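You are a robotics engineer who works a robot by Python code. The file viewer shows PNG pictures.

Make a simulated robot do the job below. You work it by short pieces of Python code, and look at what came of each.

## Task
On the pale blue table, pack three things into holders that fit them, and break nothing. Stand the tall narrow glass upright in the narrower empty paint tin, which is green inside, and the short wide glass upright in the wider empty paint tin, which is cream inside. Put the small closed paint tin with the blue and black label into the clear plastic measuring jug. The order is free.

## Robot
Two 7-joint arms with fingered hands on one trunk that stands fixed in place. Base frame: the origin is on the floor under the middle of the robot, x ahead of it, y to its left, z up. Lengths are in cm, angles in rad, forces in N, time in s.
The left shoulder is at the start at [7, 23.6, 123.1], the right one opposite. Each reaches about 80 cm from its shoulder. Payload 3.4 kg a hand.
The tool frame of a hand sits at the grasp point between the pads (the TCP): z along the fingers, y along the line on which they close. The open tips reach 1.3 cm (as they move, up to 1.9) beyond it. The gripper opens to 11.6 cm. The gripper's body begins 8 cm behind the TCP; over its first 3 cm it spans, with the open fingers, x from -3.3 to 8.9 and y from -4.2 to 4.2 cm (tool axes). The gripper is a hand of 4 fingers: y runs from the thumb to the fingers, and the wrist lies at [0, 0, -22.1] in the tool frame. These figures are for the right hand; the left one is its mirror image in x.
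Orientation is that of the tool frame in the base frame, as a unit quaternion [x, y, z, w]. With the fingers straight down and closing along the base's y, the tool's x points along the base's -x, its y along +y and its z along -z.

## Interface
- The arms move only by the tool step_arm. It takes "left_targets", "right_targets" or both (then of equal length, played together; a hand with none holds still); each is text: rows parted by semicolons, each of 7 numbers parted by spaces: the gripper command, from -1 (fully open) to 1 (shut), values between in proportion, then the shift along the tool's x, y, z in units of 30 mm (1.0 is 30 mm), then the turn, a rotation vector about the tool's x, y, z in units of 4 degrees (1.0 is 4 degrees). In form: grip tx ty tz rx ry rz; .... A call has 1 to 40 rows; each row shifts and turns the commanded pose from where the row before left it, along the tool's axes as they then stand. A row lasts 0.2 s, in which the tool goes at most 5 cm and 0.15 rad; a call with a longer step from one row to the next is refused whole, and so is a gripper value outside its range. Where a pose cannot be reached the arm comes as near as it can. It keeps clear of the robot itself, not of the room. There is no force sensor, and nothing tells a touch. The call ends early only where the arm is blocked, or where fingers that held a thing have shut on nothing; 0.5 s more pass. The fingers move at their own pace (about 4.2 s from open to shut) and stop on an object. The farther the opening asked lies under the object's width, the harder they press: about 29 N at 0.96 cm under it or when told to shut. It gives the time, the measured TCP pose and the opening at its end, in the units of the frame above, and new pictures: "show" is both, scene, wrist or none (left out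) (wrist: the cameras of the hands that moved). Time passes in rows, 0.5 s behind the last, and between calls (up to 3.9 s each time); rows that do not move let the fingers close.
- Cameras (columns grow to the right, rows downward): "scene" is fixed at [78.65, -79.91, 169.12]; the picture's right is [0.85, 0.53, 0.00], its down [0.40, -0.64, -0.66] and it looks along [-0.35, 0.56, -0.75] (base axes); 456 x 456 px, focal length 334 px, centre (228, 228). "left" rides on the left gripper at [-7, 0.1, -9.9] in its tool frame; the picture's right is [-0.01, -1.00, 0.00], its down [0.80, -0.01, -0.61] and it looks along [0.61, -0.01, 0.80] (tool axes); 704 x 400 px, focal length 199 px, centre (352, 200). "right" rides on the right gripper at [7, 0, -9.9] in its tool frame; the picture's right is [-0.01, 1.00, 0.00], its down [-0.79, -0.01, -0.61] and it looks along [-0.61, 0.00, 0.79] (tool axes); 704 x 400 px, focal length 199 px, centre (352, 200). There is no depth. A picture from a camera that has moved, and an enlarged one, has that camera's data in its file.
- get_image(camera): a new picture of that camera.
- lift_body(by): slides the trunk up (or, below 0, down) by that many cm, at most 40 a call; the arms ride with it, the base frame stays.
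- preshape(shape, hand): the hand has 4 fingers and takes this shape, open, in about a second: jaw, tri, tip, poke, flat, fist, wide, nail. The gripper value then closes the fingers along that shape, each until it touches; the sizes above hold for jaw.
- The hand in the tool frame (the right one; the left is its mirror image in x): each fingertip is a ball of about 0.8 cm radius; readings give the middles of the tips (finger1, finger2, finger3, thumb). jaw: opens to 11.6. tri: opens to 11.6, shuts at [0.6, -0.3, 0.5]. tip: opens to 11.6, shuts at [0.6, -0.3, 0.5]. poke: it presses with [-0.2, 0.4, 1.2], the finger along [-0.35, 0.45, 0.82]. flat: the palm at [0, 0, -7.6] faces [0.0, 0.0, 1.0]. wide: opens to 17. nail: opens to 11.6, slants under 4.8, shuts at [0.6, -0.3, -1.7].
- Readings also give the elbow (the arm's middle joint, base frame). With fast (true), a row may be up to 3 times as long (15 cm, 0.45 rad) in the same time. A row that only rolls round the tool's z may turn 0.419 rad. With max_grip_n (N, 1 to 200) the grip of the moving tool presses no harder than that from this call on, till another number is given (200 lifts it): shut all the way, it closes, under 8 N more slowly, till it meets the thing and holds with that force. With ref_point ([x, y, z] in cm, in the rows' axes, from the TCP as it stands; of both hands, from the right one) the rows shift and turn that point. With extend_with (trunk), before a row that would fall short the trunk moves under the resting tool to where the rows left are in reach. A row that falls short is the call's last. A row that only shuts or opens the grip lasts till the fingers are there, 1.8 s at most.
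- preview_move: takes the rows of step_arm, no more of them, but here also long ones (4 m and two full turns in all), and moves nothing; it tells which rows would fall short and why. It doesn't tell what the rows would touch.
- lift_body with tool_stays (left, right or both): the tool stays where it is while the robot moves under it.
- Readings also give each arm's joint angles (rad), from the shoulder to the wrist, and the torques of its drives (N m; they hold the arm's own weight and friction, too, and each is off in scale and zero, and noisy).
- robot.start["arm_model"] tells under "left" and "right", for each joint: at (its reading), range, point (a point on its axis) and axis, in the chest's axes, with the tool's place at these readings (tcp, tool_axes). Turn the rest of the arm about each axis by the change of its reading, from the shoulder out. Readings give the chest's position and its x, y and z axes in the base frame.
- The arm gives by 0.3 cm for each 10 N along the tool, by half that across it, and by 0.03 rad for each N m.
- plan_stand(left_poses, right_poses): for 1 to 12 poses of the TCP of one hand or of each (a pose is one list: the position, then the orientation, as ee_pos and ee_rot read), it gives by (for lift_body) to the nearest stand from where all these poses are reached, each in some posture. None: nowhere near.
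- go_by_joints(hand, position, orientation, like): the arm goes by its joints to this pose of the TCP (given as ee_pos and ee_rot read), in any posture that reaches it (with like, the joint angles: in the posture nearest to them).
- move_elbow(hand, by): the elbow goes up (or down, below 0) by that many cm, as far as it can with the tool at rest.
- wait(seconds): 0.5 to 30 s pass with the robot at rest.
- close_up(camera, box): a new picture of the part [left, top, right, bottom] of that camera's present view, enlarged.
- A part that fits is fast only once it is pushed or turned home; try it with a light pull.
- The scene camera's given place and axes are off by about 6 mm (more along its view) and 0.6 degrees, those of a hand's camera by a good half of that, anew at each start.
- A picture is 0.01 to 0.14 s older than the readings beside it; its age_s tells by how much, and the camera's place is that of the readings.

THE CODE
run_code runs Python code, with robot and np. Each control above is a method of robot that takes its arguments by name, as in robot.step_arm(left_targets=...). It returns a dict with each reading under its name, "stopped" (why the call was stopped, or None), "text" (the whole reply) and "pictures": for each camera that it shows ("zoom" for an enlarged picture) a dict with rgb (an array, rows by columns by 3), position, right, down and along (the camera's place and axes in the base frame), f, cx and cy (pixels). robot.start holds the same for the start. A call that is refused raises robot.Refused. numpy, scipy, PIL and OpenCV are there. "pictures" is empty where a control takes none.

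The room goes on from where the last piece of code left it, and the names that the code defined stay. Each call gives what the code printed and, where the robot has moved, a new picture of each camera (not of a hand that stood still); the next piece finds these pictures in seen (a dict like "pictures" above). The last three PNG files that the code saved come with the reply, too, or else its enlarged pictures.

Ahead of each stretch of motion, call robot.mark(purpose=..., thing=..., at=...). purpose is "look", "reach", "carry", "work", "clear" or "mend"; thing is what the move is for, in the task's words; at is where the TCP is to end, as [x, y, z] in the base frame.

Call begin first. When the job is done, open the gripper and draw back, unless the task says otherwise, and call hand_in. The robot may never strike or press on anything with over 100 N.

Request:
begin()

```text
The code runs in /workdir/runs/start0.
time_s: 0.0
left_ee_pos: [47.66, -0.21, 122.96]
left_ee_rot: [0.0, 1.0, 0.001, 0.0]
left_width: 11.58
left_shape: jaw
left_fingertips: [[-1.97, 6.6, 0.51], [1.87, 6.57, 0.48], [1.88, -6.54, 0.47], [-1.84, -6.55, 0.45]]
left_joint angles: [1.95, 0.112, -1.374, 1.14, -1.311, 1.934, -0.457]
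left_joint torques: [8.66, 0.43, 4.29, 0.03, 0.03, -0.03, 0.08]
left_elbow: [32.21, 23.8, 133.93]
right_ee_pos: [43.14, -37.32, 126.1]
right_ee_rot: [0.0, 1.0, 0.0, 0.0]
right_width: 11.56
right_shape: jaw
right_fingertips: [[1.88, 6.67, 0.5], [-1.91, 6.58, 0.47], [-1.76, -6.51, 0.49], [1.93, -6.61, 0.48]]
right_joint angles: [-0.154, 2.417, 0.309, 1.52, -0.738, 1.66, 1.768]
right_joint torques: [9.29, 6.14, 5.89, -4.16, 0.01, 0.13, 0.0]
right_elbow: [12.8, -41.5, 143.35]
trunk travel left (down, up): [-73.8, 20.2]
chest position: [0.29, -0.2, 123.16]
chest axes: [[1.0, 0.0, -0.0026], [0.0, 1.0, 0.0013], [0.0026, -0.0013, 1.0]]
at 0 s; pictures: scene, right, left
```

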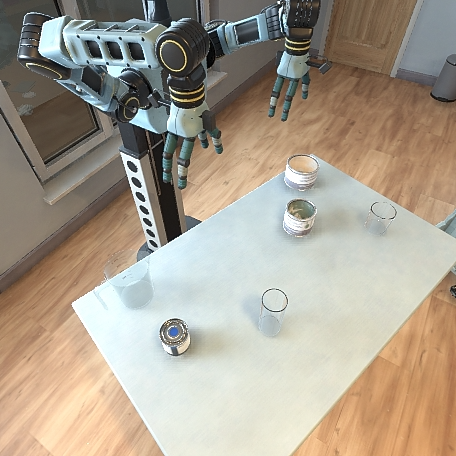

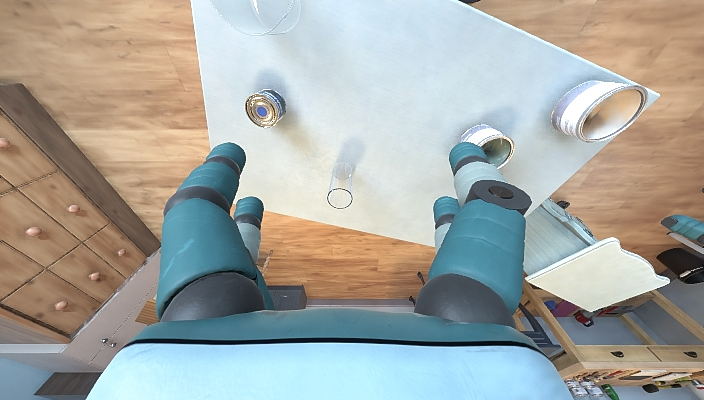

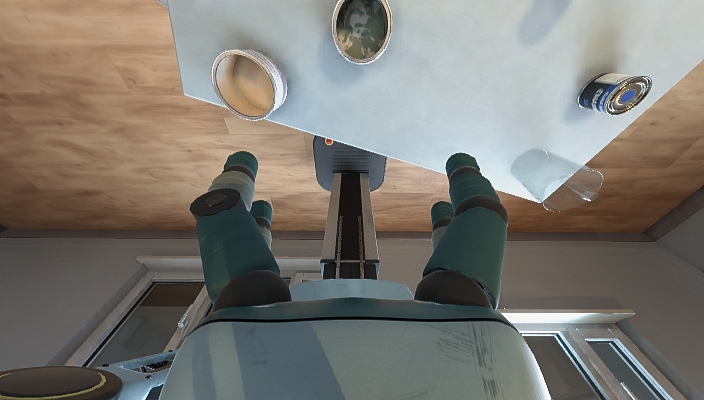

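```python
import json
from PIL import Image
s=robot.start
print(s.keys())
print(s['arm_model'])
P0=s['pictures']
for k,v in P0.items():
    print(k,{a:(b if a!='rgb' else b.shape) for a,b in v.items()})
Z={}
def zoom(cam,box,name):
    r=robot.close_up(camera=cam,box=box)
    p=r['pictures']['zoom']; Z[name]=p
    Image.fromarray(p['rgb']).save(name+'.png')
    print(name,{a:(b if a!='rgb' else b.shape) for a,b in p.items()})
    return p
zoom('scene',[265,145,345,245],'s_tins')
zoom('scene',[85,235,205,365],'s_jug')
zoom('scene',[235,275,311,351],'s_tall')
```

```text
dict_keys(['stopped', 'text', 'time_s', 'left_ee_pos', 'left_ee_rot', 'left_width', 'left_shape', 'left_fingertips', 'left_joint angles', 'left_joint torques', 'left_elbow', 'right_ee_pos', 'right_ee_rot', 'right_width', 'right_shape', 'right_fingertips', 'right_joint angles', 'right_joint torques', 'right_elbow', 'trunk travel left (down, up)', 'chest position', 'chest axes', 'pictures', 'arm_model'])
{'left': {'at': [1.94953, 0.11205, -1.3734, 1.14005, -1.31144, 1.93365, -0.45658], 'range': [[-1.15192, 2.96706], [-0.40143, 2.56563], [-2.56563, 2.56563], [0.03491, 2.51327], [-2.86234, 2.86234], [-2.00713, 2.00713], [-3.00197, 3.00197]], 'point': [[6.67, 17.07, 0.01], [6.67, 23.76, 0.0], [14.24, 24.68, 3.03], [31.98, 24.04, 10.75], [38.35, 17.36, 14.92], [46.83, 0.06, 22.31], [46.86, 0.05, 16.81]], 'axis': [[0.0, -1.0, 0.0013], [-0.3722, 0.0012, 0.9281], [-0.9223, -0.1123, -0.3698], [0.3854, -0.196, -0.9017], [-0.4113, 0.8383, -0.3579], [0.8972, 0.4416, 0.0032], [-0.0042, 0.0015, 1.0]], 'slides': [False, False, False, False, False, False, False], 'tcp': [46.93, 0.03, 0.17], 'tool_axes': [[-1.0, -0.0008, -0.0042], [-0.0008, 1.0, -0.0015], [0.0042, -0.0015, -1.0]]}, 'right': {'at': [-0.15376, 2.41763, 0.30927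, 1.51983, -0.73915, 1.65928, 1.76837], 'range': [[-1.15192, 2.96706], [-0.40143, 2.56563], [-2.56563, 2.56563], [0.03491, 2.51327], [-2.86234, 2.86234], [-2.00713, 2.00713], [-3.00197, 3.00197]], 'point': [[6.67, -16.76, 0.05], [6.67, -23.45, 0.06], [7.6, -28.88, 6.14], [12.54, -40.89, 20.5], [22.21, -40.93, 23.52], [42.36, -36.93, 25.44], [42.39, -36.94, 19.94]], 'axis': [[0.0, -1.0, 0.0013], [-0.9886, 0.0002, 0.1505], [0.1127, -0.6615, 0.7415], [-0.206, 0.7145, 0.6687], [0.9765, 0.1941, 0.0934], [-0.1947, 0.9809, -0.0027], [0.0055, -0.0017, -1.0]], 'slides': [False, False, False, False, False, False, False], 'tcp': [42.48, -36.96, 3.3], 'tool_axes': [[-1.0, 0.0016, -0.0055], [0.0017, 1.0, -0.0017], [0.0055, -0.0017, -1.0]]}}
scene {'position': array([ 78.65, -79.91, 169.12]), 'right': array([0.8461, 0.533 , 0.    ]), 'down': array([ 0.4022, -0.6384, -0.6563]), 'along': array([-0.3498,  0.5553, -0.7545]), 'f': 333.9, 'cx': 228.0, 'cy': 228.0, 'age_s': 0.043, 'rgb': (456, 456, 3)}
right {'position': array([ 36.05, -37.26, 135.88]), 'right': array([1.040e-02, 9.999e-01, 7.000e-04]), 'down': array([ 0.7954, -0.0087,  0.6061]), 'along': array([ 0.6061, -0.0058, -0.7954]), 'f': 199.1, 'cx': 352.0, 'cy': 200.0, 'age_s': 0.045, 'rgb': (400, 704, 3)}
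left {'position': array([ 5.4550e+01, -8.0000e-02,  1.3279e+02]), 'right': array([ 1.03e-02, -1.00e+00,  5.00e-04]), 'down': array([-0.7936, -0.0079,  0.6084]), 'along': array([-0.6084, -0.0066, -0.7937]), 'f': 199.1, 'cx': 352.0, 'cy': 200.0, 'age_s': 0.023, 'rgb': (400, 704, 3)}
s_tins {'position': array([ 78.65, -79.91, 169.12]), 'right': array([0.8461, 0.533 , 0.    ]), 'down': array([ 0.4022, -0.6384, -0.6563]), 'along': array([-0.3498,  0.5553, -0.7545]), 'f': 1522.8, 'cx': -123.1, 'cy': 378.5, 'age_s': 0.043, 'rgb': (456, 456, 3)}
s_jug {'position': array([ 78.65, -79.91, 169.12]), 'right': array([0.8461, 0.533 , 0.    ]), 'down': array([ 0.4022, -0.6384, -0.6563]), 'along': array([-0.3498,  0.5553, -0.7545]), 'f': 1171.4, 'cx': 519.1, 'cy': -24.6, 'age_s': 0.043, 'rgb': (456, 456, 3)}
s_tall {'position': array([ 78.65, -79.91, 169.12]), 'right': array([0.8461, 0.533 , 0.    ]), 'down': array([ 0.4022, -0.6384, -0.6563]), 'along': array([-0.3498,  0.5553, -0.7545]), 'f': 2003.6, 'cx': -42.0, 'cy': -282.0, 'age_s': 0.043, 'rgb': (456, 456, 3)}
at 0 s; pictures: s_tins.png, s_jug.png, s_tall.png
```

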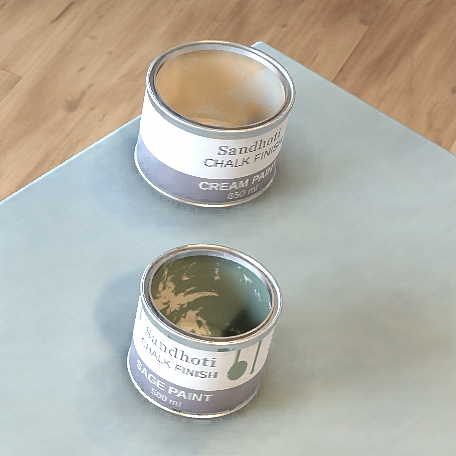

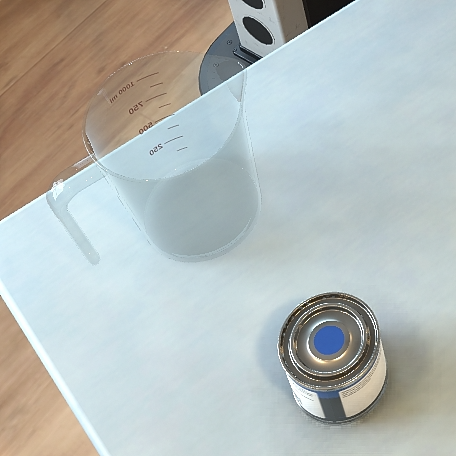

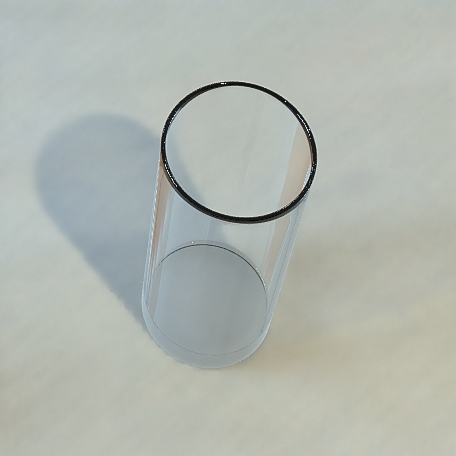

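```python
zoom('scene',[343,180,419,256],'s_short')
zoom('right',[305,150,375,220],'r_tall')
zoom('right',[230,75,300,145],'r_small')
```

```text
s_short {'position': array([ 78.65, -79.91, 169.12]), 'right': array([0.8461, 0.533 , 0.    ]), 'down': array([ 0.4022, -0.6384, -0.6563]), 'along': array([-0.3498,  0.5553, -0.7545]), 'f': 2003.6, 'cx': -690.0, 'cy': 288.0, 'age_s': 0.043, 'rgb': (456, 456, 3)}
r_tall {'position': array([ 36.05, -37.26, 135.88]), 'right': array([1.040e-02, 9.999e-01, 7.000e-04]), 'down': array([ 0.7954, -0.0087,  0.6061]), 'along': array([ 0.6061, -0.0058, -0.7954]), 'f': 1137.9, 'cx': 420.6, 'cy': 285.7, 'age_s': 0.045, 'rgb': (400, 704, 3)}
r_small {'position': array([ 36.05, -37.26, 135.88]), 'right': array([1.040e-02, 9.999e-01, 7.000e-04]), 'down': array([ 0.7954, -0.0087,  0.6061]), 'along': array([ 0.6061, -0.0058, -0.7954]), 'f': 1137.9, 'cx': 849.1, 'cy': 714.3, 'age_s': 0.045, 'rgb': (400, 704, 3)}
at 0 s; pictures: s_short.png, r_tall.png, r_small.png
```

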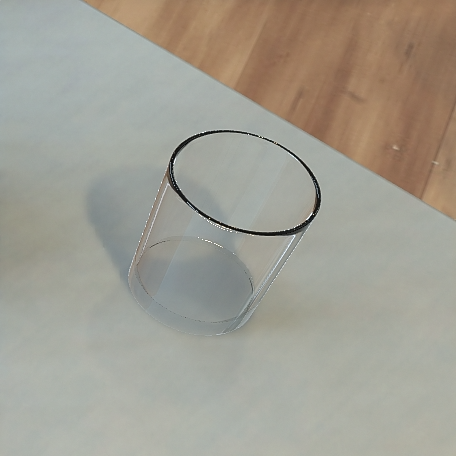

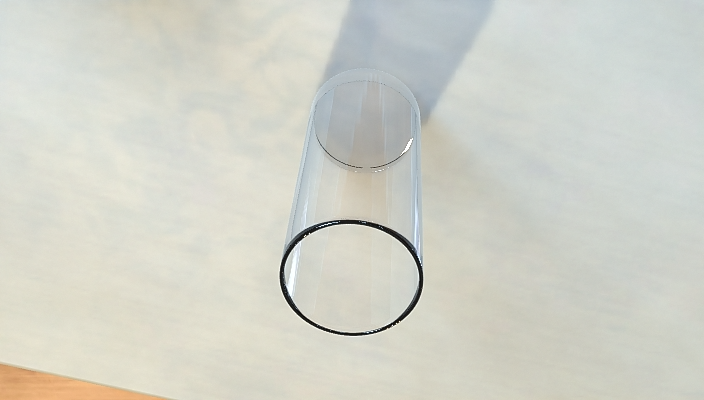

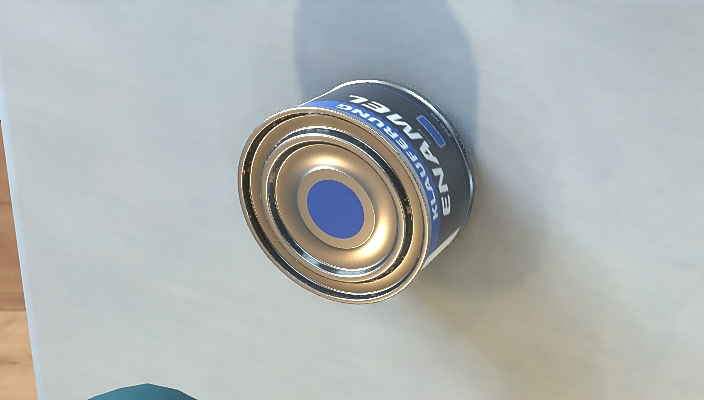

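```python
zoom('left',[200,35,300,135],'l_cream')
zoom('left',[310,0,410,75],'l_green')
zoom('left',[565,55,665,135],'l_small')
```

```text
l_cream {'position': array([ 5.4550e+01, -8.0000e-02,  1.3279e+02]), 'right': array([ 1.03e-02, -1.00e+00,  5.00e-04]), 'down': array([-0.7936, -0.0079,  0.6084]), 'along': array([-0.6084, -0.0066, -0.7937]), 'f': 796.5, 'cx': 760.0, 'cy': 660.0, 'age_s': 0.023, 'rgb': (400, 704, 3)}
l_green {'position': array([ 5.4550e+01, -8.0000e-02,  1.3279e+02]), 'right': array([ 1.03e-02, -1.00e+00,  5.00e-04]), 'down': array([-0.7936, -0.0079,  0.6084]), 'along': array([-0.6084, -0.0066, -0.7937]), 'f': 1062.0, 'cx': 309.3, 'cy': 1066.7, 'age_s': 0.023, 'rgb': (400, 704, 3)}
l_small {'position': array([ 5.4550e+01, -8.0000e-02,  1.3279e+02]), 'right': array([ 1.03e-02, -1.00e+00,  5.00e-04]), 'down': array([-0.7936, -0.0079,  0.6084]), 'along': array([-0.6084, -0.0066, -0.7937]), 'f': 995.6, 'cx': -963.0, 'cy': 725.0, 'age_s': 0.023, 'rgb': (400, 704, 3)}
at 0 s; pictures: l_cream.png, l_green.png, l_small.png
```

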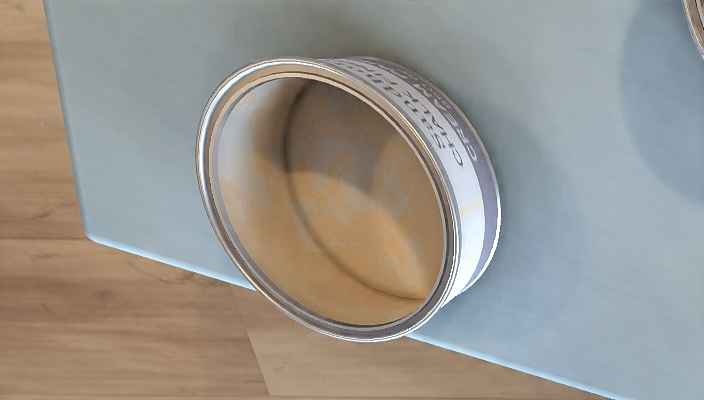

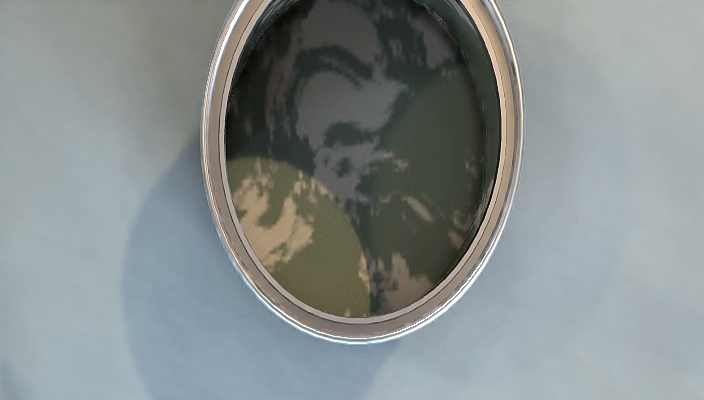

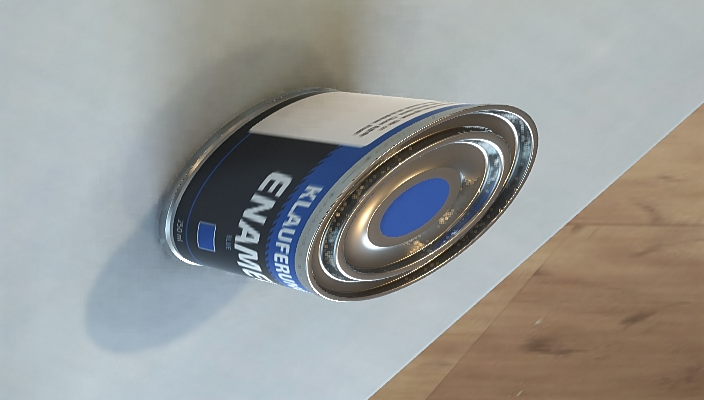

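```python
zoom('left',[495,135,625,225],'l_jug')
zoom('right',[450,70,665,185],'r_tins')
zoom('right',[195,0,315,60],'r_jug')
```

```text
l_jug {'position': array([ 5.4550e+01, -8.0000e-02,  1.3279e+02]), 'right': array([ 1.03e-02, -1.00e+00,  5.00e-04]), 'down': array([-0.7936, -0.0079,  0.6084]), 'along': array([-0.6084, -0.0066, -0.7937]), 'f': 885.0, 'cx': -572.4, 'cy': 288.9, 'age_s': 0.023, 'rgb': (400, 704, 3)}
r_tins {'position': array([ 36.05, -37.26, 135.88]), 'right': array([1.040e-02, 9.999e-01, 7.000e-04]), 'down': array([ 0.7954, -0.0087,  0.6061]), 'along': array([ 0.6061, -0.0058, -0.7954]), 'f': 652.0, 'cx': -320.9, 'cy': 437.4, 'age_s': 0.045, 'rgb': (400, 704, 3)}
r_jug {'position': array([ 36.05, -37.26, 135.88]), 'right': array([1.040e-02, 9.999e-01, 7.000e-04]), 'down': array([ 0.7954, -0.0087,  0.6061]), 'along': array([ 0.6061, -0.0058, -0.7954]), 'f': 1168.2, 'cx': 921.1, 'cy': 1173.3, 'age_s': 0.045, 'rgb': (400, 704, 3)}
at 0 s; pictures: l_jug.png, r_tins.png, r_jug.png
```

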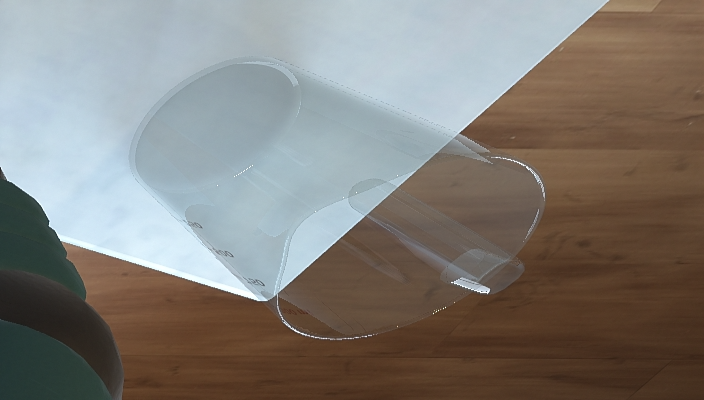

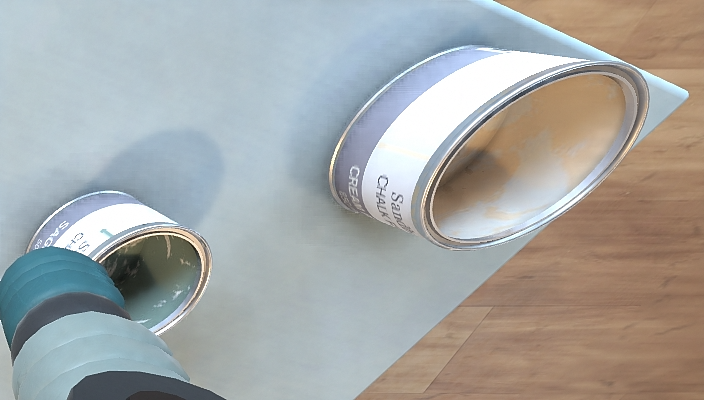

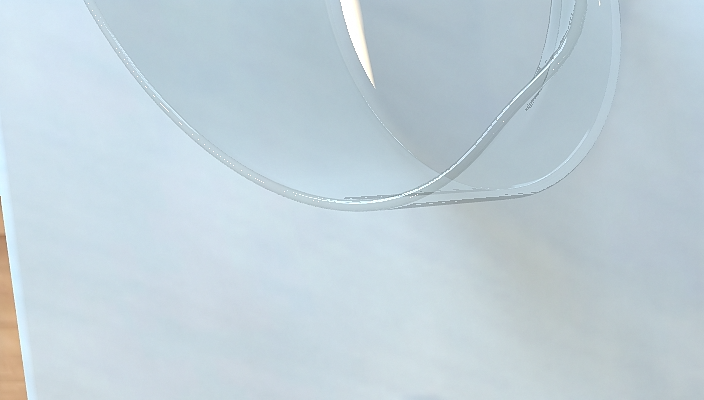

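```python
from scipy.spatial.transform import Rotation as Rot
from scipy.optimize import least_squares
import cv2
def ray(p,u,v):
    d=np.array(p['along'])+np.array(p['right'])*(u-p['cx'])/p['f']+np.array(p['down'])*(v-p['cy'])/p['f']
    return np.array(p['position'],float),d/np.linalg.norm(d)
def proj(p,X):
    X=np.atleast_2d(X)-np.array(p['position'])
    z=X@np.array(p['along'])
    return np.stack([p['cx']+p['f']*(X@np.array(p['right']))/z,p['cy']+p['f']*(X@np.array(p['down']))/z],1)
def onz(p,u,v,z):
    o,d=ray(p,u,v); return o+d*(z-o[2])/d[2]
def tri(obs):
    A=np.zeros((3,3));b=np.zeros(3);rs=[]
    for p,u,v in obs:
        o,d=ray(p,u,v);M=np.eye(3)-np.outer(d,d);A+=M;b+=M@o;rs.append((o,M))
    X=np.linalg.solve(A,b)
    return X.round(2),[round(float(np.linalg.norm(M@(X-o))),2) for o,M in rs]
print('blue dot',tri([(Z['s_jug'],328.5,340),(Z['r_small'],335.5,209),(Z['l_small'],415,207)]))
print('corner near cream',tri([(Z['s_tins'],259,41),(Z['l_cream'],87,237),(Z['r_tins'],689,94)]))
print('corner near jug',tri([(P0['scene'],71.5,304),(Z['l_jug'],264,301)]))
print('tall top',tri([(Z['s_tall'],239,152),(Z['r_tall'],351,277)]))
print('cream top',tri([(Z['s_tins'],221,85),(Z['l_cream'],328,198),(Z['r_tins'],535,155)]))
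zoom('scene',[50,285,126,361],'s_corner')
zoom('scene',[90,238,166,314],'s_jug2')
zoom('left',[130,0,200,40],'l_short')
```

```text
blue dot (array([ 47.38, -57.26,  87.37]), [0.52, 0.6, 0.39])
corner near cream (array([45.95, 38.48, 81.8 ]), [0.52, 0.35, 0.34])
corner near jug (array([ 13.75, -64.07,  79.9 ]), [0.21, 0.21])
tall top (array([ 66.59, -40.2 ,  95.72]), [0.57, 0.57])
cream top (array([48.58, 20.67, 89.43]), [0.54, 0.32, 0.44])
s_corner {'position': array([ 78.65, -79.91, 169.12]), 'right': array([0.8461, 0.533 , 0.    ]), 'down': array([ 0.4022, -0.6384, -0.6563]), 'along': array([-0.3498,  0.5553, -0.7545]), 'f': 2003.6, 'cx': 1068.0, 'cy': -342.0, 'age_s': 0.043, 'rgb': (456, 456, 3)}
s_jug2 {'position': array([ 78.65, -79.91, 169.12]), 'right': array([0.8461, 0.533 , 0.    ]), 'down': array([ 0.4022, -0.6384, -0.6563]), 'along': array([-0.3498,  0.5553, -0.7545]), 'f': 2003.6, 'cx': 828.0, 'cy': -60.0, 'age_s': 0.043, 'rgb': (456, 456, 3)}
l_short {'position': array([ 5.4550e+01, -8.0000e-02,  1.3279e+02]), 'right': array([ 1.03e-02, -1.00e+00,  5.00e-04]), 'down': array([-0.7936, -0.0079,  0.6084]), 'along': array([-0.6084, -0.0066, -0.7937]), 'f': 1991.3, 'cx': 2222.0, 'cy': 2000.0, 'age_s': 0.023, 'rgb': (400, 704, 3)}
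at 0 s; pictures: s_corner.png, s_jug2.png, l_short.png
```

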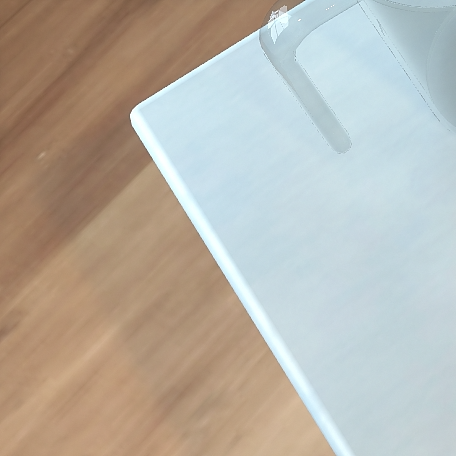

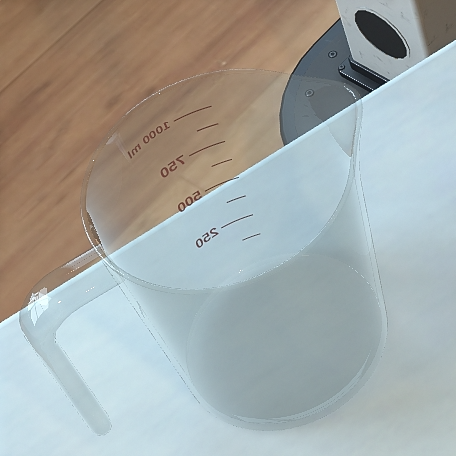

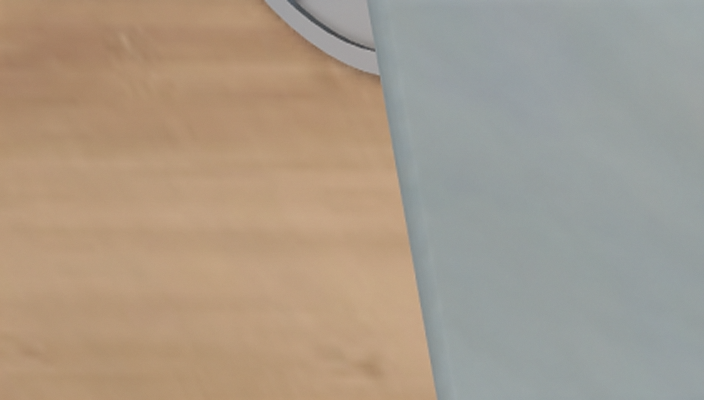

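```python
def darkring(p,box,th=70,n=40):
    g=p['rgb'].astype(float).max(2)
    m=np.zeros_like(g,bool); m[box[1]:box[3],box[0]:box[2]]=True
    v,u=np.nonzero((g<th)&m)
    e=cv2.fitEllipse(np.stack([u+.5,v+.5],1).astype(np.float32))
    (cx,cy),(a,b),ang=e; t=np.linspace(0,2*np.pi,n,endpoint=False); ang=np.radians(ang)
    print(e,len(u))
    return np.stack([cx+a/2*np.cos(t)*np.cos(ang)-b/2*np.sin(t)*np.sin(ang),cy+a/2*np.cos(t)*np.sin(ang)+b/2*np.sin(t)*np.cos(ang)],1)
OBS=[] # (pic, cam, circle, pts)
def add(n,cam,c,pts): OBS.append((n,cam,c,np.array(pts,float)))
add('s_tall','scene','tall_top',darkring(Z['s_tall'],[150,70,330,232],n=8))
add('r_tall','right','tall_top',darkring(Z['r_tall'],[270,210,435,345],th=90,n=8))
add('s_short','scene','short_top',darkring(Z['s_short'],[160,120,330,238],n=8))
add('s_tall','scene','tall_bot',[(142,315),(165,351),(207,369),(250,355)])
add('r_tall','right','tall_bot',[(367,68),(330,78),(405,83)])
add('s_short','scene','short_bot',[(127,283),(150,316),(205,336),(235,332)])
add('s_jug','scene','small_top',[(277,342),(332,292),(381,340),(325,392)])
add('r_small','right','small_top',[(238,172),(300,107),(432,225),(360,304)])
add('l_small','left','small_top',[(307,265),(345,301),(538,140),(490,104)])
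add('s_jug','scene','small_bot',[(340,424),(387,380)])
add('r_small','right','small_bot',[(365,80),(476,185)])
add('l_small','left','small_bot',[(165,235),(320,88),(200,157)])
add('s_tins','scene','cream_top',[(146,80),(210,41),(296,92),(232,131)])
add('l_cream','left','cream_top',[(196,160),(280,58),(458,235),(365,342)])
add('r_tins','right','cream_top',[(420,215),(465,250),(650,100),(605,60)])
add('l_cream','left','cream_in',[(217,165),(290,77),(444,240),(360,326)])
add('s_tins','scene','cream_bot',[(135,158),(213,207)])
add('l_cream','left','cream_bot',[(502,210)])
add('r_tins','right','cream_bot',[(329,180),(470,45),(378,95)])
add('s_tins','scene','green_top',[(141,285),(205,243),(281,298),(218,343)])
add('l_green','left','green_top',[(201,130),(360,344),(524,110)])
add('r_tins','right','green_top',[(212,262),(165,224)])
add('l_green','left','green_in',[(225,135),(360,318),(500,130)])
add('s_tins','scene','green_bot',[(127,365),(197,419)])
add('s_jug2','scene','jug_top',[(82,210),(120,275),(200,291),(290,260),(340,195),(230,68),(150,97),(100,155)])
add('l_jug','left','jug_top',[(545,195),(500,157),(335,339),(276,300),(420,320),(520,250)])
add('r_jug','right','jug_top',[(85,0),(160,110),(250,178),(350,211),(420,195)])
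add('s_jug2','scene','jug_bot',[(270,431),(387,335),(350,402),(215,415)])
add('l_jug','left','jug_bot',[(129,160),(250,57),(170,88)])
add('r_jug','right','jug_bot',[(621,40),(595,145),(540,192)])
PTS=[('dot',[('s_jug','scene',328.5,340),('r_small','right',335.5,209),('l_small','left',415,207)]),
     ('c1',[('s_tins','scene',259,41),('l_cream','left',87,237),('r_tins','right',689,94)]),
     ('c2',[('s_corner','scene',131,110),('l_jug','left',264,302)])]
par0=dict(zt=81,tall_x=66.5,tall_y=-40,tall_h=14,tall_rt=3,tall_rb=3,short_x=72,short_y=12,short_h=9,short_rt=4,short_rb=4,
 small_x=47,small_y=-57,small_h=7,small_rt=3.7,cream_x=48.5,cream_y=20.6,cream_h=8,cream_rt=6,cream_ri=5,
 green_x=56,green_y=-3,green_h=8,green_rt=5,green_ri=4,jug_x=28,jug_y=-55,jug_h=15,jug_rt=6,jug_rb=5,
 dot_x=47,dot_y=-57,dot_z=87,c1_x=46,c1_y=38,c2_x=14,c2_y=-64)
for c in ['scene','left','right']:
    for i in range(6): par0[f'{c}{i}']=0.
def corr(p,cam,P):
    R=np.stack([p['right'],p['down'],p['along']],1)
    e=np.array([P[f'{cam}{i}'] for i in range(6)])
    R2=R@Rot.from_rotvec(np.radians(e[3:])).as_matrix()
    q=dict(p); q['position']=np.array(p['position'])+R@e[:3]; q['right'],q['down'],q['along']=R2.T
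    return q
def circ(c,P):
    o,k=c.rsplit('_',1)
    z0=P.get(o+'_z0',P['zt']); b=o.split('#')[0]
    if k=='top': return np.array([P[o+'_x'],P[o+'_y'],z0+P[b+'_h']]),P[b+'_rt']
    if k=='in': return np.array([P[o+'_x'],P[o+'_y'],z0+P[b+'_h']-0.2]),P[b+'_ri']
    return np.array([P[o+'_x'],P[o+'_y'],z0+0.1]),P.get(b+'_rb',P[b+'_rt'])
def resid(x,keys,detail=False):
    P=dict(zip(keys,x)); out=[]
    for n,cam,c,pts in OBS:
        q=corr(Z[n],cam,P); C,r=circ(c,P); rr=[]
        for u,v in pts:
            f=lambda u,v:np.linalg.norm(onz(q,u,v,C[2])-C)-r
            f0=f(u,v); g=np.hypot(f(u+.5,v)-f0,f(u,v+.5)-f0)*2
            rr.append(f0/g/1.5)
        out+=rr
        if detail: print(n,c,np.round(np.array(rr)*1.5,1))
    for nm,ob in PTS:
        X=np.array([P[nm+'_x'],P[nm+'_y'],P.get(nm+'_z',P['zt']-0.2)])
        for n,cam,u,v in ob:
            d=(proj(corr(Z[n],cam,P),X)[0]-[u,v])
            out+=list(d/(1 if nm+'_z' in P else 3))
            if detail: print(nm,n,d.round(1))
    for c,(sp,sr) in dict(scene=(0.5,0.45),left=(0.25,0.3),right=(0.25,0.3)).items():
        out+=[P[f'{c}{i}']/(sp if i<3 else sr) for i in range(6)]
    return np.array(out)
def fit(P,detail=True):
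    keys=list(P); r=least_squares(resid,[P[k] for k in keys],args=(keys,),loss='soft_l1',f_scale=2)
    sd=np.sqrt(np.diag(np.linalg.pinv(r.jac.T@r.jac)))
    if detail: resid(r.x,keys,True)
    print(', '.join(f'{k}={v:.2f}±{s_:.2f}' for k,v,s_ in zip(keys,r.x,sd)))
    return dict(zip(keys,r.x))
PP=fit(par0)
```

```text
((238.9996795654297, 152.40354919433594), (134.3351287841797, 153.6163330078125), 110.80315399169922) 1970
((351.42437744140625, 277.569091796875), (112.924072265625, 140.01763916015625), 94.60015869140625) 1518
((245.34568786621094, 182.87799072265625), (95.27295684814453, 153.4980010986328), 108.8663330078125) 1065
s_tall tall_top [ 0.  -0.9 -1.  -0.2  0.1 -0.2 -0.1  0.4]
r_tall tall_top [ 0.6  0.5  0.   0.2  0.6  0.3 -0.2  0.1]
s_short short_top [ 0.  -0.2 -0.1  0.2  0.  -0.2  0.   0.2]
s_tall tall_bot [ 0.5 -0.3  0.4 -1.3]
r_tall tall_bot [0.1 0.5 0.3]
s_short short_bot [ 0.   0.2 -0.3 -0. ]
s_jug small_top [0.6 0.8 1.5 1.6]
r_small small_top [1.2 0.6 2.1 0. ]
l_small small_top [-1.3 -0.6 -0.6  0.1]
s_jug small_bot [-0.9 -0.5]
r_small small_bot [-1.   1.5]
l_small small_bot [-0.4 -1.4 -1.7]
s_tins cream_top [ 0.7 -1.3  1.4 -1. ]
l_cream cream_top [-0.  -0.7 -0.6  0.4]
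r_tins cream_top [0.1 0.1 0.4 0.7]
l_cream cream_in [-1.4  1.2 -0.5  0.3]
s_tins cream_bot [-0.2 -0.1]
l_cream cream_bot [1.1]
r_tins cream_bot [ 0.3 -0.3 -2.9]
s_tins green_top [-0.5  0.3 -0.5 -0.7]
l_green green_top [ 0.4 -0.1 -0.2]
r_tins green_top [-0.8  0.3]
l_green green_in [ 0.   0.1 -0.1]
s_tins green_bot [0.4 1.9]
s_jug2 jug_top [ 0.1  2.5 -0.  -0.1 -4.6  2.3  0.1 -5. ]
l_jug jug_top [-0.5 -0.3  0.   0.4  0.4 -0.2]
r_jug jug_top [-0.8  2.2 -1.2  1.6 -0.5]
s_jug2 jug_bot [ 0.2 -0.5  1.7 -0.9]
l_jug jug_bot [ 0.  -1.2  2.1]
r_jug jug_bot [-0.3  0.7 -0.5]
dot s_jug [0. 1.]
dot r_small [0.6 0.3]
dot l_small [0.2 0.9]
c1 s_tins [ 1.1 -0.4]
c1 l_cream [ 1.6 -0.4]
c1 r_tins [1.5 0.9]
c2 s_corner [ 0.1 -1.5]
c2 l_jug [1.9 0.2]
zt=80.33±0.43, tall_x=66.33±0.24, tall_y=-40.39±0.23, tall_h=14.79±0.13, tall_rt=3.12±0.03, tall_rb=3.06±0.05, short_x=80.80±0.30, short_y=11.23±0.44, short_h=8.99±0.23, short_rt=3.89±0.04, short_rb=3.68±0.18, small_x=47.31±0.24, small_y=-57.87±0.29, small_h=6.86±0.08, small_rt=3.70±0.03, cream_x=48.11±0.26, cream_y=20.69±0.39, cream_h=8.32±0.12, cream_rt=6.10±0.05, cream_ri=5.34±0.06, green_x=57.35±0.23, green_y=-1.94±0.25, green_h=8.33±0.14, green_rt=5.10±0.04, green_ri=4.37±0.04, jug_x=28.27±0.27, jug_y=-52.47±0.27, jug_h=14.47±0.12, jug_rt=5.91±0.04, jug_rb=5.05±0.05, dot_x=47.30±0.24, dot_y=-57.89±0.29, dot_z=87.07±0.39, c1_x=45.42±0.33, c1_y=39.50±0.54, c2_x=13.57±0.38, c2_y=-64.89±0.36, scene0=-0.42±0.33, scene1=0.30±0.29, scene2=-0.09±0.41, scene3=-0.20±0.12, scene4=-0.25±0.16, scene5=0.23±0.17, left0=0.13±0.23, left1=0.00±0.20, left2=-0.36±0.24, left3=-0.03±0.16, left4=0.12±0.17, left5=-0.05±0.17, right0=0.27±0.22, right1=-0.26±0.23, right2=0.08±0.19, right3=0.10±0.16, right4=-0.03±0.15, right5=-0.49±0.17
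at 0 s; pictures: none, as the robot has not moved
```

```python
zoom('scene',[145,100,240,195],'s_rhand')
zoom('scene',[255,45,335,125],'s_lhand')
def Rtool(az,tilt,roll=0):
    # fingers down, leaning outward toward azimuth az by tilt (deg), rolled about tool z
    R0=np.diag([-1.,1,-1])
    return Rot.from_euler('z',az,degrees=True).as_matrix()@Rot.from_euler('y',-tilt,degrees=True).as_matrix()@R0@Rot.from_euler('z',roll,degrees=True).as_matrix()
def pose(p,R): return [float(a) for a in list(p)+list(Rot.from_matrix(R).as_quat())]
for t in [0,40,50,55,60,70,80,90]:
    r=robot.plan_stand(left_poses=[pose([80.5,11.2,86.5],Rtool(-9.5,t))]); print('short',t,r['text'])
for t in [0,8,12,16,20,30]:
    r=robot.plan_stand(right_poses=[pose([66.3,-40.4,93.5],Rtool(-16,t))]); print('tall',t,r['text'])
print(robot.plan_stand(left_poses=[pose([48.1,20.7,90],Rtool(0,0)),pose([60,14,90],Rtool(0,0))])['text'])
print(robot.plan_stand(right_poses=[pose([47.3,-57.9,87],Rtool(0,0)),pose([28.3,-52.5,89],Rtool(0,0)),pose([28.3,-52.5,106],Rtool(0,0))])['text'])
```

```text
s_rhand {'position': array([ 78.65, -79.91, 169.12]), 'right': array([0.8461, 0.533 , 0.    ]), 'down': array([ 0.4022, -0.6384, -0.6563]), 'along': array([-0.3498,  0.5553, -0.7545]), 'f': 1602.9, 'cx': 398.4, 'cy': 614.4, 'age_s': 0.043, 'rgb': (456, 456, 3)}
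s_lhand {'position': array([ 78.65, -79.91, 169.12]), 'right': array([0.8461, 0.533 , 0.    ]), 'down': array([ 0.4022, -0.6384, -0.6563]), 'along': array([-0.3498,  0.5553, -0.7545]), 'f': 1903.5, 'cx': -153.9, 'cy': 1043.1, 'age_s': 0.043, 'rgb': (456, 456, 3)}
short 0 by: None
short 40 by: None
short 50 by: None
short 55 by: None
short 60 by: None
short 70 by: -30.0
short 80 by: -30.0
short 90 by: -30.0
tall 0 by: None
tall 8 by: None
tall 12 by: None
tall 16 by: None
tall 20 by: -10.0
tall 30 by: -10.0
by: -10.0
by: -10.0
at 0 s; pictures: scene, s_rhand.png, s_lhand.png
```

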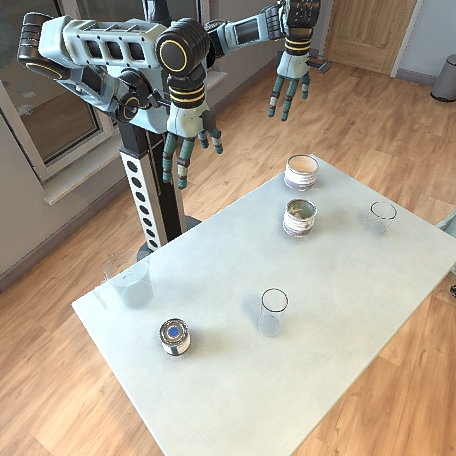

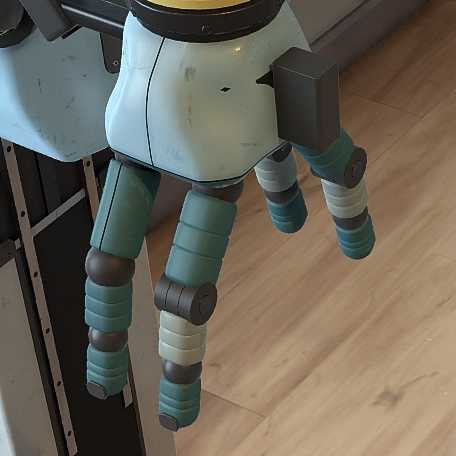

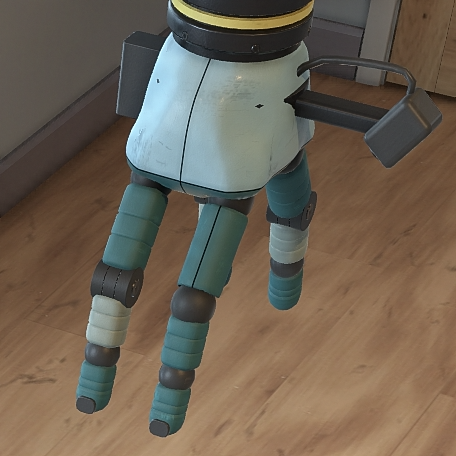

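```python
q=corr(Z['s_rhand'],'scene',PP)
def onx(p,u,v,x):
    o,d=ray(p,u,v); return o+d*(x-o[0])/d[0]
T=np.array(s['right_ee_pos'])
for uv in [(217,183),(186,299),(181,369),(178,409)]: print('f3',(onx(q,*uv,45.04)-T).round(2))
for uv in [(135,160),(110,264),(108,337),(106,378)]: print('th',(onx(q,*uv,41.24)-T).round(2))
for uv in [(341,166),(352,217),(357,243)]: print('f2',(onx(q,*uv,45.04)-T).round(2))
Rr=Rot.from_quat(s['right_ee_rot']).as_matrix()
print(proj(q,T+np.array(s['right_fingertips'])@Rr.T).round(1))
q2=corr(Z['s_lhand'],'scene',PP)
print(proj(q2,np.array(s['left_ee_pos'])+np.array(s['left_fingertips'])@Rr.T).round(1))
AM=s['arm_model']
def fk(h,qq,chest_z):
    m=AM[h]; R=np.eye(3); t=np.zeros(3); pts=[]
    for i in range(7):
        p=np.array(m['point'][i]); a=np.array(m['axis'][i]); a/=np.linalg.norm(a)
        pts.append(R@p+t)
        Ri=Rot.from_rotvec(a*(qq[i]-m['at'][i])).as_matrix()
        t=R@(p-Ri@p)+t; R=R@Ri
    c=np.array([0.5,-0.2,chest_z-0.3])
    return R@np.array(m['tcp'])+t+c, R@np.array(m['tool_axes']).T, np.array(pts)+c
def ik(h,p,R,chest_z,q0):
    rg=np.array(AM[h]['range']); q0=np.clip(q0,rg[:,0]+.03,rg[:,1]-.03)
    def f(qq):
        P,RR,_=fk(h,qq,chest_z)
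        return np.r_[P-p,30*Rot.from_matrix(RR@R.T).as_rotvec(),0.05*(qq-q0)]
    r=least_squares(f,q0,bounds=(rg[:,0]+.02,rg[:,1]-.02))
    return r.x,np.linalg.norm(r.fun[:6])
for cz in [113,108,103,98,93]:
    for t in [60,70,80,90]:
        qq,e=ik('left',np.array([80.5,11.2,86.5]),Rtool(-9.5,t),cz,np.array(s['left_joint angles']))
        print(cz,t,qq.round(2),round(e,2),fk('left',qq,cz)[2][3].round(1))
```

```text
f3 [ 1.9  -3.17  8.  ]
f3 [ 1.9  -5.74  4.29]
f3 [ 1.9  -6.57  1.4 ]
f3 [ 1.9  -7.08 -0.32]
th [-1.9  -3.35  7.78]
th [-1.9  -5.63  4.36]
th [-1.9  -6.45  1.29]
th [-1.9  -6.98 -0.49]
f2 [1.9  5.01 4.12]
f2 [1.9  5.71 1.15]
f2 [ 1.9   6.03 -0.43]
[[295.5 210.7]
 [363.9 237.5]
 [184.3 402.9]
 [111.2 372.4]]
[[298.3 290. ]
 [226.2 269.5]
 [105.1 389. ]
 [178.7 411.7]]
113 60 [ 1.36  0.11 -1.81  0.52 -2.23  0.32 -0.69] 0.0 [ 33.9  23.7 106.4]
113 70 [ 1.35  0.07 -2.01  0.48 -2.84  0.22  0.1 ] 1.25 [ 33.7  22.8 105.7]
113 80 [ 0.87 -0.14 -0.06  0.54 -2.84  0.03 -1.92] 0.0 [29.7 19.5 97.5]
113 90 [ 1.09 -0.04 -1.52  0.2  -1.5  -0.46 -1.79] 0.43 [ 31.4  19.5 100.4]
108 60 [ 1.45  0.2  -1.76  0.71 -2.24  0.44 -0.69] 0.0 [ 34.3  26.3 104. ]
108 70 [ 1.46  0.24 -1.91  0.81 -2.84  0.37  0.01] 0.21 [ 34.1  27.4 103.7]
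108 80 [ 0.86 -0.36  0.44  0.8  -2.84  0.27 -2.45] 0.0 [28.6 15.1 92.7]
108 90 [ 0.83 -0.07 -0.26  0.67 -2.37 -0.09 -2.19] 0.0 [29.2 20.9 91.5]
103 60 [ 1.54  0.25 -1.73  0.8  -2.17  0.52 -0.75] 0.0 [ 34.4  27.5 101.5]
103 70 [ 1.41  0.32 -1.57  0.92 -2.72  0.48 -0.41] 0.0 [33.7 29.4 98.4]
103 80 [ 0.89 -0.38  0.47  0.89 -2.84  0.37 -2.47] 1.62 [28.9 14.6 88.5]
103 90 [ 0.79 -0.18 -0.    0.88 -2.84  0.12 -1.99] 0.0 [28.4 18.7 85.9]
98 60 [ 1.62  0.26 -1.7   0.82 -2.08  0.6  -0.84] 0.0 [34.3 27.9 98.7]
98 70 [ 1.52  0.35 -1.61  0.97 -2.56  0.53 -0.49] 0.0 [33.8 30.1 96.2]
98 80 [ 1.64  0.32 -1.92  0.98 -2.84  0.45  0.05] 1.96 [34.  29.6 98.5]
98 90 [ 0.84 -0.33  0.26  1.   -2.84  0.29 -2.27] 0.0 [28.5 15.3 82.4]
93 60 [ 1.7   0.25 -1.66  0.8  -1.98  0.67 -0.94] 0.0 [34.2 27.6 95.9]
93 70 [ 1.62  0.35 -1.63  0.98 -2.4   0.57 -0.59] 0.0 [33.8 30.3 94. ]
93 80 [ 1.69  0.37 -1.87  1.06 -2.84  0.48  0.01] 0.25 [33.6 30.9 95. ]
93 90 [ 0.92 -0.38  0.36  1.04 -2.84  0.39 -2.36] 1.15 [29.3 14.3 79.2]
at 0 s; pictures: none, as the robot has not moved
```

```python
J=np.array([PP['jug_x'],PP['jug_y']]); zr=PP['zt']+PP['jug_h']
def polar(n,cam,pts,z,C):
    q=corr(Z[n],cam,PP)
    for u,v in pts:
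        d=onz(q,u,v,z)[:2]-C; print(n,(u,v),'r %.2f az %.0f'%(np.linalg.norm(d),np.degrees(np.arctan2(d[1],d[0]))))
polar('r_jug','right',[(250,178),(255,171),(350,211),(350,201),(450,180),(500,128),(545,80),(572,50),(586,0)],zr,J)
polar('s_jug2','scene',[(340,195),(353,160),(360,120),(360,92),(340,82),(290,73),(35,295)],zr,J)
from scipy.spatial.transform import Slerp
from scipy.interpolate import PchipInterpolator
ST=dict(s)
def upd(r):
    for k,v in r.items():
        if k not in('pictures',): ST[k]=v
    return r
def cur(h): return np.array(ST[h+'_ee_pos'],float),Rot.from_quat(ST[h+'_ee_rot']).as_matrix()
def gval(w): return float(np.clip(1-2*w/11.6,-1,1))
def path(h,wps,v=3.0,w=0.11,start=None,vend=None):
    """wps: list of (pos,R); smooth path through them, eased at both ends"""
    p0,R0=start or cur(h)
    Ps=np.array([p0]+[np.array(a[0],float) for a in wps]); Rs=Rot.from_matrix([R0]+[a[1] for a in wps])
    d=[max(np.linalg.norm(Ps[i+1]-Ps[i])/(wps[i][2] if len(wps[i])>2 else v),(Rs[i].inv()*Rs[i+1]).magnitude()/w,1e-3) for i in range(len(wps))]
    t=np.r_[0,np.cumsum(d)]; n=int(np.ceil(t[-1]))+(2 if t[-1]>1.5 else 1)
    sp=np.ones(n)
    if n>=4: sp[[0,-1]]=.35; sp[[1,-2]]=.75
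    u=np.cumsum(sp)/sp.sum()*t[-1]; u[-1]=t[-1]
    return list(zip(PchipInterpolator(t,Ps)(u),Slerp(t,Rs)(u).as_matrix()))
def rows(h,poses,g,start=None):
    p,R=start or cur(h); out=[]
    gs=np.broadcast_to(g,len(poses))
    for (p2,R2),gg in zip(poses,gs):
        d=R.T@(p2-p)/3; r=np.degrees(Rot.from_matrix(R.T@R2).as_rotvec())/4
        out.append(' '.join('%.4f'%a for a in [gg,*d,*r])); p,R=p2,R2
    return '; '.join(out)
def brief(h):
    p,R=cur(h)
    print('t',ST['time_s'],'stopped',ST['stopped'],h,p,'z',R[:,2].round(3),'y',R[:,1].round(3),'w',ST[h+'_width'],'\n tips',ST[h+'_fingertips'],'\n q',ST[h+'_joint angles'],'tau',ST[h+'_joint torques'],'elbow',ST[h+'_elbow'],'chest',ST['chest position'])
def go(h,poses,g,**kw):
    r=upd(robot.step_arm(**{h+'_targets':rows(h,poses,g)},**kw)); brief(h); return r
def chain(h,lst,cz,q0=None):
    qq=np.array(ST[h+'_joint angles']) if q0 is None else q0
    for p,R in lst:
        qq,e=ik(h,np.array(p,float),R,cz,qq); print(cz,p,qq.round(2),round(e,2),fk(h,qq,cz)[2][3].round(1))
for cz in [113,108,103]:
    chain('right',[([47.3,-57.9,98],Rtool(-20,0)),([47.3,-57.9,87],Rtool(-20,0)),([28.3,-52.5,105],Rtool(-20,0)),([28.3,-52.5,91],Rtool(-20,0)),([66.3,-40.4,93.5],Rtool(-16,20)),([57.3,-1.9,105],Rtool(23,20))],cz)
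    chain('left',[([72,12.6,92],Rtool(-9.5,65)),([80.5,11.2,86.5],Rtool(-9.5,65)),([60,12,86.5],Rtool(-9.5,65)),([60,12,89],Rtool(-9.5,0)),([48.1,20.7,100],Rtool(-9.5,0))],cz)
```

```text
r_jug (250, 178) r 5.88 az -27
r_jug (255, 171) r 5.67 az -26
r_jug (350, 211) r 5.94 az -2
r_jug (350, 201) r 5.73 az -1
r_jug (450, 180) r 5.95 az 27
r_jug (500, 128) r 6.04 az 45
r_jug (545, 80) r 6.55 az 59
r_jug (572, 50) r 7.01 az 66
r_jug (586, 0) r 7.19 az 75
s_jug2 (340, 195) r 5.69 az 22
s_jug2 (353, 160) r 5.94 az 40
s_jug2 (360, 120) r 6.59 az 59
s_jug2 (360, 92) r 7.26 az 71
s_jug2 (340, 82) r 6.92 az 81
s_jug2 (290, 73) r 6.11 az 101
s_jug2 (35, 295) r 8.96 az -105
113 [47.3, -57.9, 98] [-0.68  2.2   0.18  1.01 -0.84  1.39  1.57] 0.0 [ 19.7 -45.5 123.9]
113 [47.3, -57.9, 87] [-0.93  2.16  0.22  1.04 -0.81  1.14  1.57] 0.0 [ 21.4 -46.1 119.9]
113 [28.3, -52.5, 105] [ 0.39  2.55 -0.7   1.89 -0.73  1.29  1.57] 0.0 [  1.  -40.5 133.6]
113 [28.3, -52.5, 91] [ 0.24  2.36 -0.86  2.01 -0.92  0.9   1.68] 0.0 [  4.7 -44.4 130.7]
113 [66.3, -40.4, 93.5] [-1.11  2.55  0.58  0.95 -0.96  0.95  1.96] 0.0 [ 29.3 -37.7 121.1]
113 [57.3, -1.9, 105] [-1.13  2.55  1.39  1.69 -1.43  1.21  2.27] 6.35 [ 29.3 -36.7 122.7]
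113 [72, 12.6, 92] [ 1.35  0.6  -1.61  1.45 -2.84  0.71 -0.24] 0.0 [ 30.7  36.7 107.3]
113 [80.5, 11.2, 86.5] [ 1.29  0.15 -1.66  0.6  -2.68  0.31 -0.4 ] 0.0 [ 33.5  24.9 104.9]
113 [60, 12, 86.5] [ 1.99  0.31 -2.55  1.89 -2.84  0.94  0.72] 3.44 [ 32.3  30.5 121.3]
113 [60, 12, 89] [ 1.6   0.27 -1.69  0.94 -1.48  1.5  -1.08] 0.0 [ 34.3  28.2 113.1]
113 [48.1, 20.7, 100] [ 1.81  0.84 -1.6   1.72 -1.39  1.7  -0.85] 0.0 [ 26.9  42.1 117.6]
108 [47.3, -57.9, 98] [-0.64  2.25  0.2   0.93 -0.82  1.5   1.54] 0.0 [ 19.9 -44.6 120.2]
108 [47.3, -57.9, 87] [-0.79  2.16  0.19  1.05 -0.84  1.25  1.58] 0.0 [ 20.3 -46.  116.9]
108 [28.3, -52.5, 105] [ 0.42  2.55 -0.61  1.79 -0.72  1.45  1.57] 0.0 [  0.4 -40.3 128.6]
108 [28.3, -52.5, 91] [ 0.36  2.41 -0.82  2.   -0.89  1.06  1.66] 0.0 [  2.3 -43.4 126.3]
108 [66.3, -40.4, 93.5] [-1.05  2.55  0.63  0.92 -0.97  1.07  1.94] 0.0 [ 28.7 -37.6 117.6]
108 [57.3, -1.9, 105] [-1.13  2.55  1.51  1.65 -1.42  1.32  2.24] 6.86 [ 29.2 -36.6 118. ]
108 [72, 12.6, 92] [ 1.43  0.63 -1.58  1.5  -2.7   0.76 -0.35] 0.0 [ 30.7  37.3 104.4]
108 [80.5, 11.2, 86.5] [ 1.37  0.25 -1.62  0.78 -2.58  0.43 -0.51] 0.0 [ 33.8  27.4 102.2]
108 [60, 12, 86.5] [ 2.09  0.43 -2.51  1.99 -2.84  0.9   0.64] 1.87 [ 30.5  33.5 118.4]
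108 [60, 12, 89] [ 1.68  0.27 -1.66  0.93 -1.45  1.58 -1.08] 0.0 [ 34.2  28.1 110.4]
108 [48.1, 20.7, 100] [ 1.9   0.81 -1.56  1.65 -1.32  1.8  -0.87] 0.0 [ 27.   41.3 114.5]
103 [47.3, -57.9, 98] [-0.65  2.31  0.23  0.78 -0.79  1.64  1.49] 0.0 [ 20.8 -43.4 116.2]
103 [47.3, -57.9, 87] [-0.7   2.19  0.18  1.02 -0.84  1.36  1.57] 0.0 [ 19.8 -45.6 113.5]
103 [28.3, -52.5, 105] [ 0.41  2.55 -0.51  1.66 -0.7   1.61  1.56] 0.0 [  0.6 -40.1 123.8]
103 [28.3, -52.5, 91] [ 0.43  2.45 -0.75  1.95 -0.85  1.22  1.65] 0.0 [  0.8 -42.5 121.7]
103 [66.3, -40.4, 93.5] [-1.03  2.55  0.76  0.83 -1.04  1.22  1.92] 0.0 [ 28.6 -37.4 113.3]
103 [57.3, -1.9, 105] [-1.09  2.55  1.57  1.6  -1.38  1.39  2.21] 7.85 [ 28.6 -36.6 114.1]
103 [72, 12.6, 92] [ 1.54  0.64 -1.57  1.53 -2.56  0.81 -0.43] 0.0 [ 30.8  37.6 101.9]
103 [80.5, 11.2, 86.5] [ 1.45  0.29 -1.6   0.87 -2.47  0.51 -0.6 ] 0.0 [34.  28.7 99.5]
103 [60, 12, 86.5] [ 1.73  0.81 -1.97  2.06 -2.84  0.99  0.09] 0.0 [ 27.8  41.6 104.9]
103 [60, 12, 89] [ 1.63  0.24 -1.36  0.87 -1.67  1.78 -1.1 ] 0.0 [ 34.3  27.3 105. ]
103 [48.1, 20.7, 100] [ 1.84  0.74 -1.34  1.54 -1.36  1.99 -0.87] 0.0 [ 28.2  39.9 109.3]
at 0 s; pictures: none, as the robot has not moved
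```

```python
for q0 in [[1.6,0.8,1.6,1.5,1.4,1.5,0.9],[1.6,0.8,-1.6,1.5,-1.4,1.5,-0.9],[1.6,0.8,-1.6,1.5,-1.4,1.5,2.2]]:
  print(q0)
  for cz in [108]:
    chain('right',[([47.3,-57.9,98],Rtool(-15,0)),([47.3,-57.9,87],Rtool(-15,0)),([28.3,-52.5,105],Rtool(-15,0)),([28.3,-52.5,91],Rtool(-15,0)),([63.5,-39.6,101],Rtool(-16,20)),([66.3,-40.4,93.5],Rtool(-16,20)),([57.3,-1.9,105],Rtool(23,20)),([57.3,-1.9,94],Rtool(23,20))],cz,np.array(q0))
ps=path('right',[([47.3,-57.9,112],Rtool(-15,0))])
print(robot.preview_move(right_targets=rows('right',ps,-0.5))['text'])
```

```text
[1.6, 0.8, 1.6, 1.5, 1.4, 1.5, 0.9]
108 [47.3, -57.9, 98] [1.84 0.2  1.53 0.93 1.35 1.72 0.69] 0.0 [ 32.4 -31.8 114.9]
108 [47.3, -57.9, 87] [1.66 0.15 1.65 1.05 1.45 1.53 0.63] 0.0 [ 33.7 -30.6 109.9]
108 [28.3, -52.5, 105] [ 2.02 -0.12  1.32  1.79  1.06  1.75  0.07] 0.0 [ 31.6 -23.  120.3]
108 [28.3, -52.5, 91] [ 1.82 -0.14  1.57  2.    1.33  1.5  -0.01] 0.0 [ 33.8 -22.6 114.6]
108 [63.5, -39.6, 101] [ 1.88 -0.28  1.63  1.05  1.49  1.44  1.08] 0.0 [ 33.  -18.7 115.8]
108 [66.3, -40.4, 93.5] [ 1.74 -0.21  1.67  0.92  1.54  1.31  1.13] 0.0 [ 34.2 -20.8 112.2]
108 [57.3, -1.9, 105] [ 1.99 -0.38  2.55  0.05  0.77  1.68  1.55] 6.02 [ 31.9 -14.9 116.1]
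108 [57.3, -1.9, 94] [ 1.76 -0.38  2.55  0.05  0.71  1.52  1.52] 8.43 [ 33.1 -14.9 110.5]
[1.6, 0.8, -1.6, 1.5, -1.4, 1.5, -0.9]
108 [47.3, -57.9, 98] [ 2.46  1.15 -2.55  2.12 -1.87  1.47 -2.98] 31.49 [ 17.  -47.9 116.2]
108 [47.3, -57.9, 87] [ 2.07  1.18 -2.55  1.96 -2.22  1.16 -2.98] 28.21 [ 18.7 -48.3 111.4]
108 [28.3, -52.5, 105] [ 2.95  1.44 -2.3   2.49 -1.11  1.99 -2.98] 26.68 [ 10.1 -50.5 113.1]
108 [28.3, -52.5, 91] [ 2.51  1.36 -2.55  2.49 -1.68  1.78 -2.98] 25.73 [ 13.4 -50.  112.3]
108 [63.5, -39.6, 101] [ 2.41  0.78 -2.55  1.86 -1.95  0.98 -2.98] 18.75 [ 22.7 -41.7 121.5]
108 [66.3, -40.4, 93.5] [ 2.2   0.78 -2.55  1.72 -2.08  0.84 -2.98] 17.11 [ 25.3 -41.7 118. ]
108 [57.3, -1.9, 105] [ 2.72  0.05 -2.55  2.03 -1.74  0.31 -2.98] 16.34 [ 20.4 -23.3 131.9]
108 [57.3, -1.9, 94] [ 2.49  0.03 -2.55  1.96 -1.82  0.37 -2.98] 11.95 [ 25.6 -22.8 128.2]
[1.6, 0.8, -1.6, 1.5, -1.4, 1.5, 2.2]
108 [47.3, -57.9, 98] [ 1.89  1.17 -1.61  0.93 -1.63  1.85  1.58] 0.0 [ 19.8 -47.7 111.9]
108 [47.3, -57.9, 87] [ 1.68  1.26 -1.68  1.05 -1.54  1.58  1.62] 0.0 [ 18.2 -48.8 108.7]
108 [28.3, -52.5, 105] [ 1.05  1.95 -0.6   1.79 -1.26  1.99  1.83] 0.0 [  0.9 -49.7 114.1]
108 [28.3, -52.5, 91] [ 1.04  2.09 -1.07  2.   -1.33  1.5   1.8 ] 0.0 [ -1.9 -48.7 114.6]
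108 [63.5, -39.6, 101] [ 1.68  0.8  -1.26  1.05 -1.87  1.64  2.05] 0.0 [ 28.  -41.3 111. ]
108 [66.3, -40.4, 93.5] [ 1.56  0.74 -1.29  0.92 -1.89  1.47  2.  ] 0.0 [ 29.2 -40.1 108.4]
108 [57.3, -1.9, 105] [ 1.75  0.24 -1.24  1.23 -1.72  1.69  2.15] 0.0 [ 33.8 -27.4 113.6]
108 [57.3, -1.9, 94] [ 1.56  0.32 -1.34  1.42 -1.83  1.52  2.24] 0.0 [ 34.  -29.7 108.2]
every row is in reach
right fingertips at the last pose, as now bent (base frame): [[47.0, -50.9, 111.6], [50.7, -51.9, 111.6], [47.3, -64.6, 111.6], [43.6, -63.6, 111.6]]
at 0 s; pictures: scene
```

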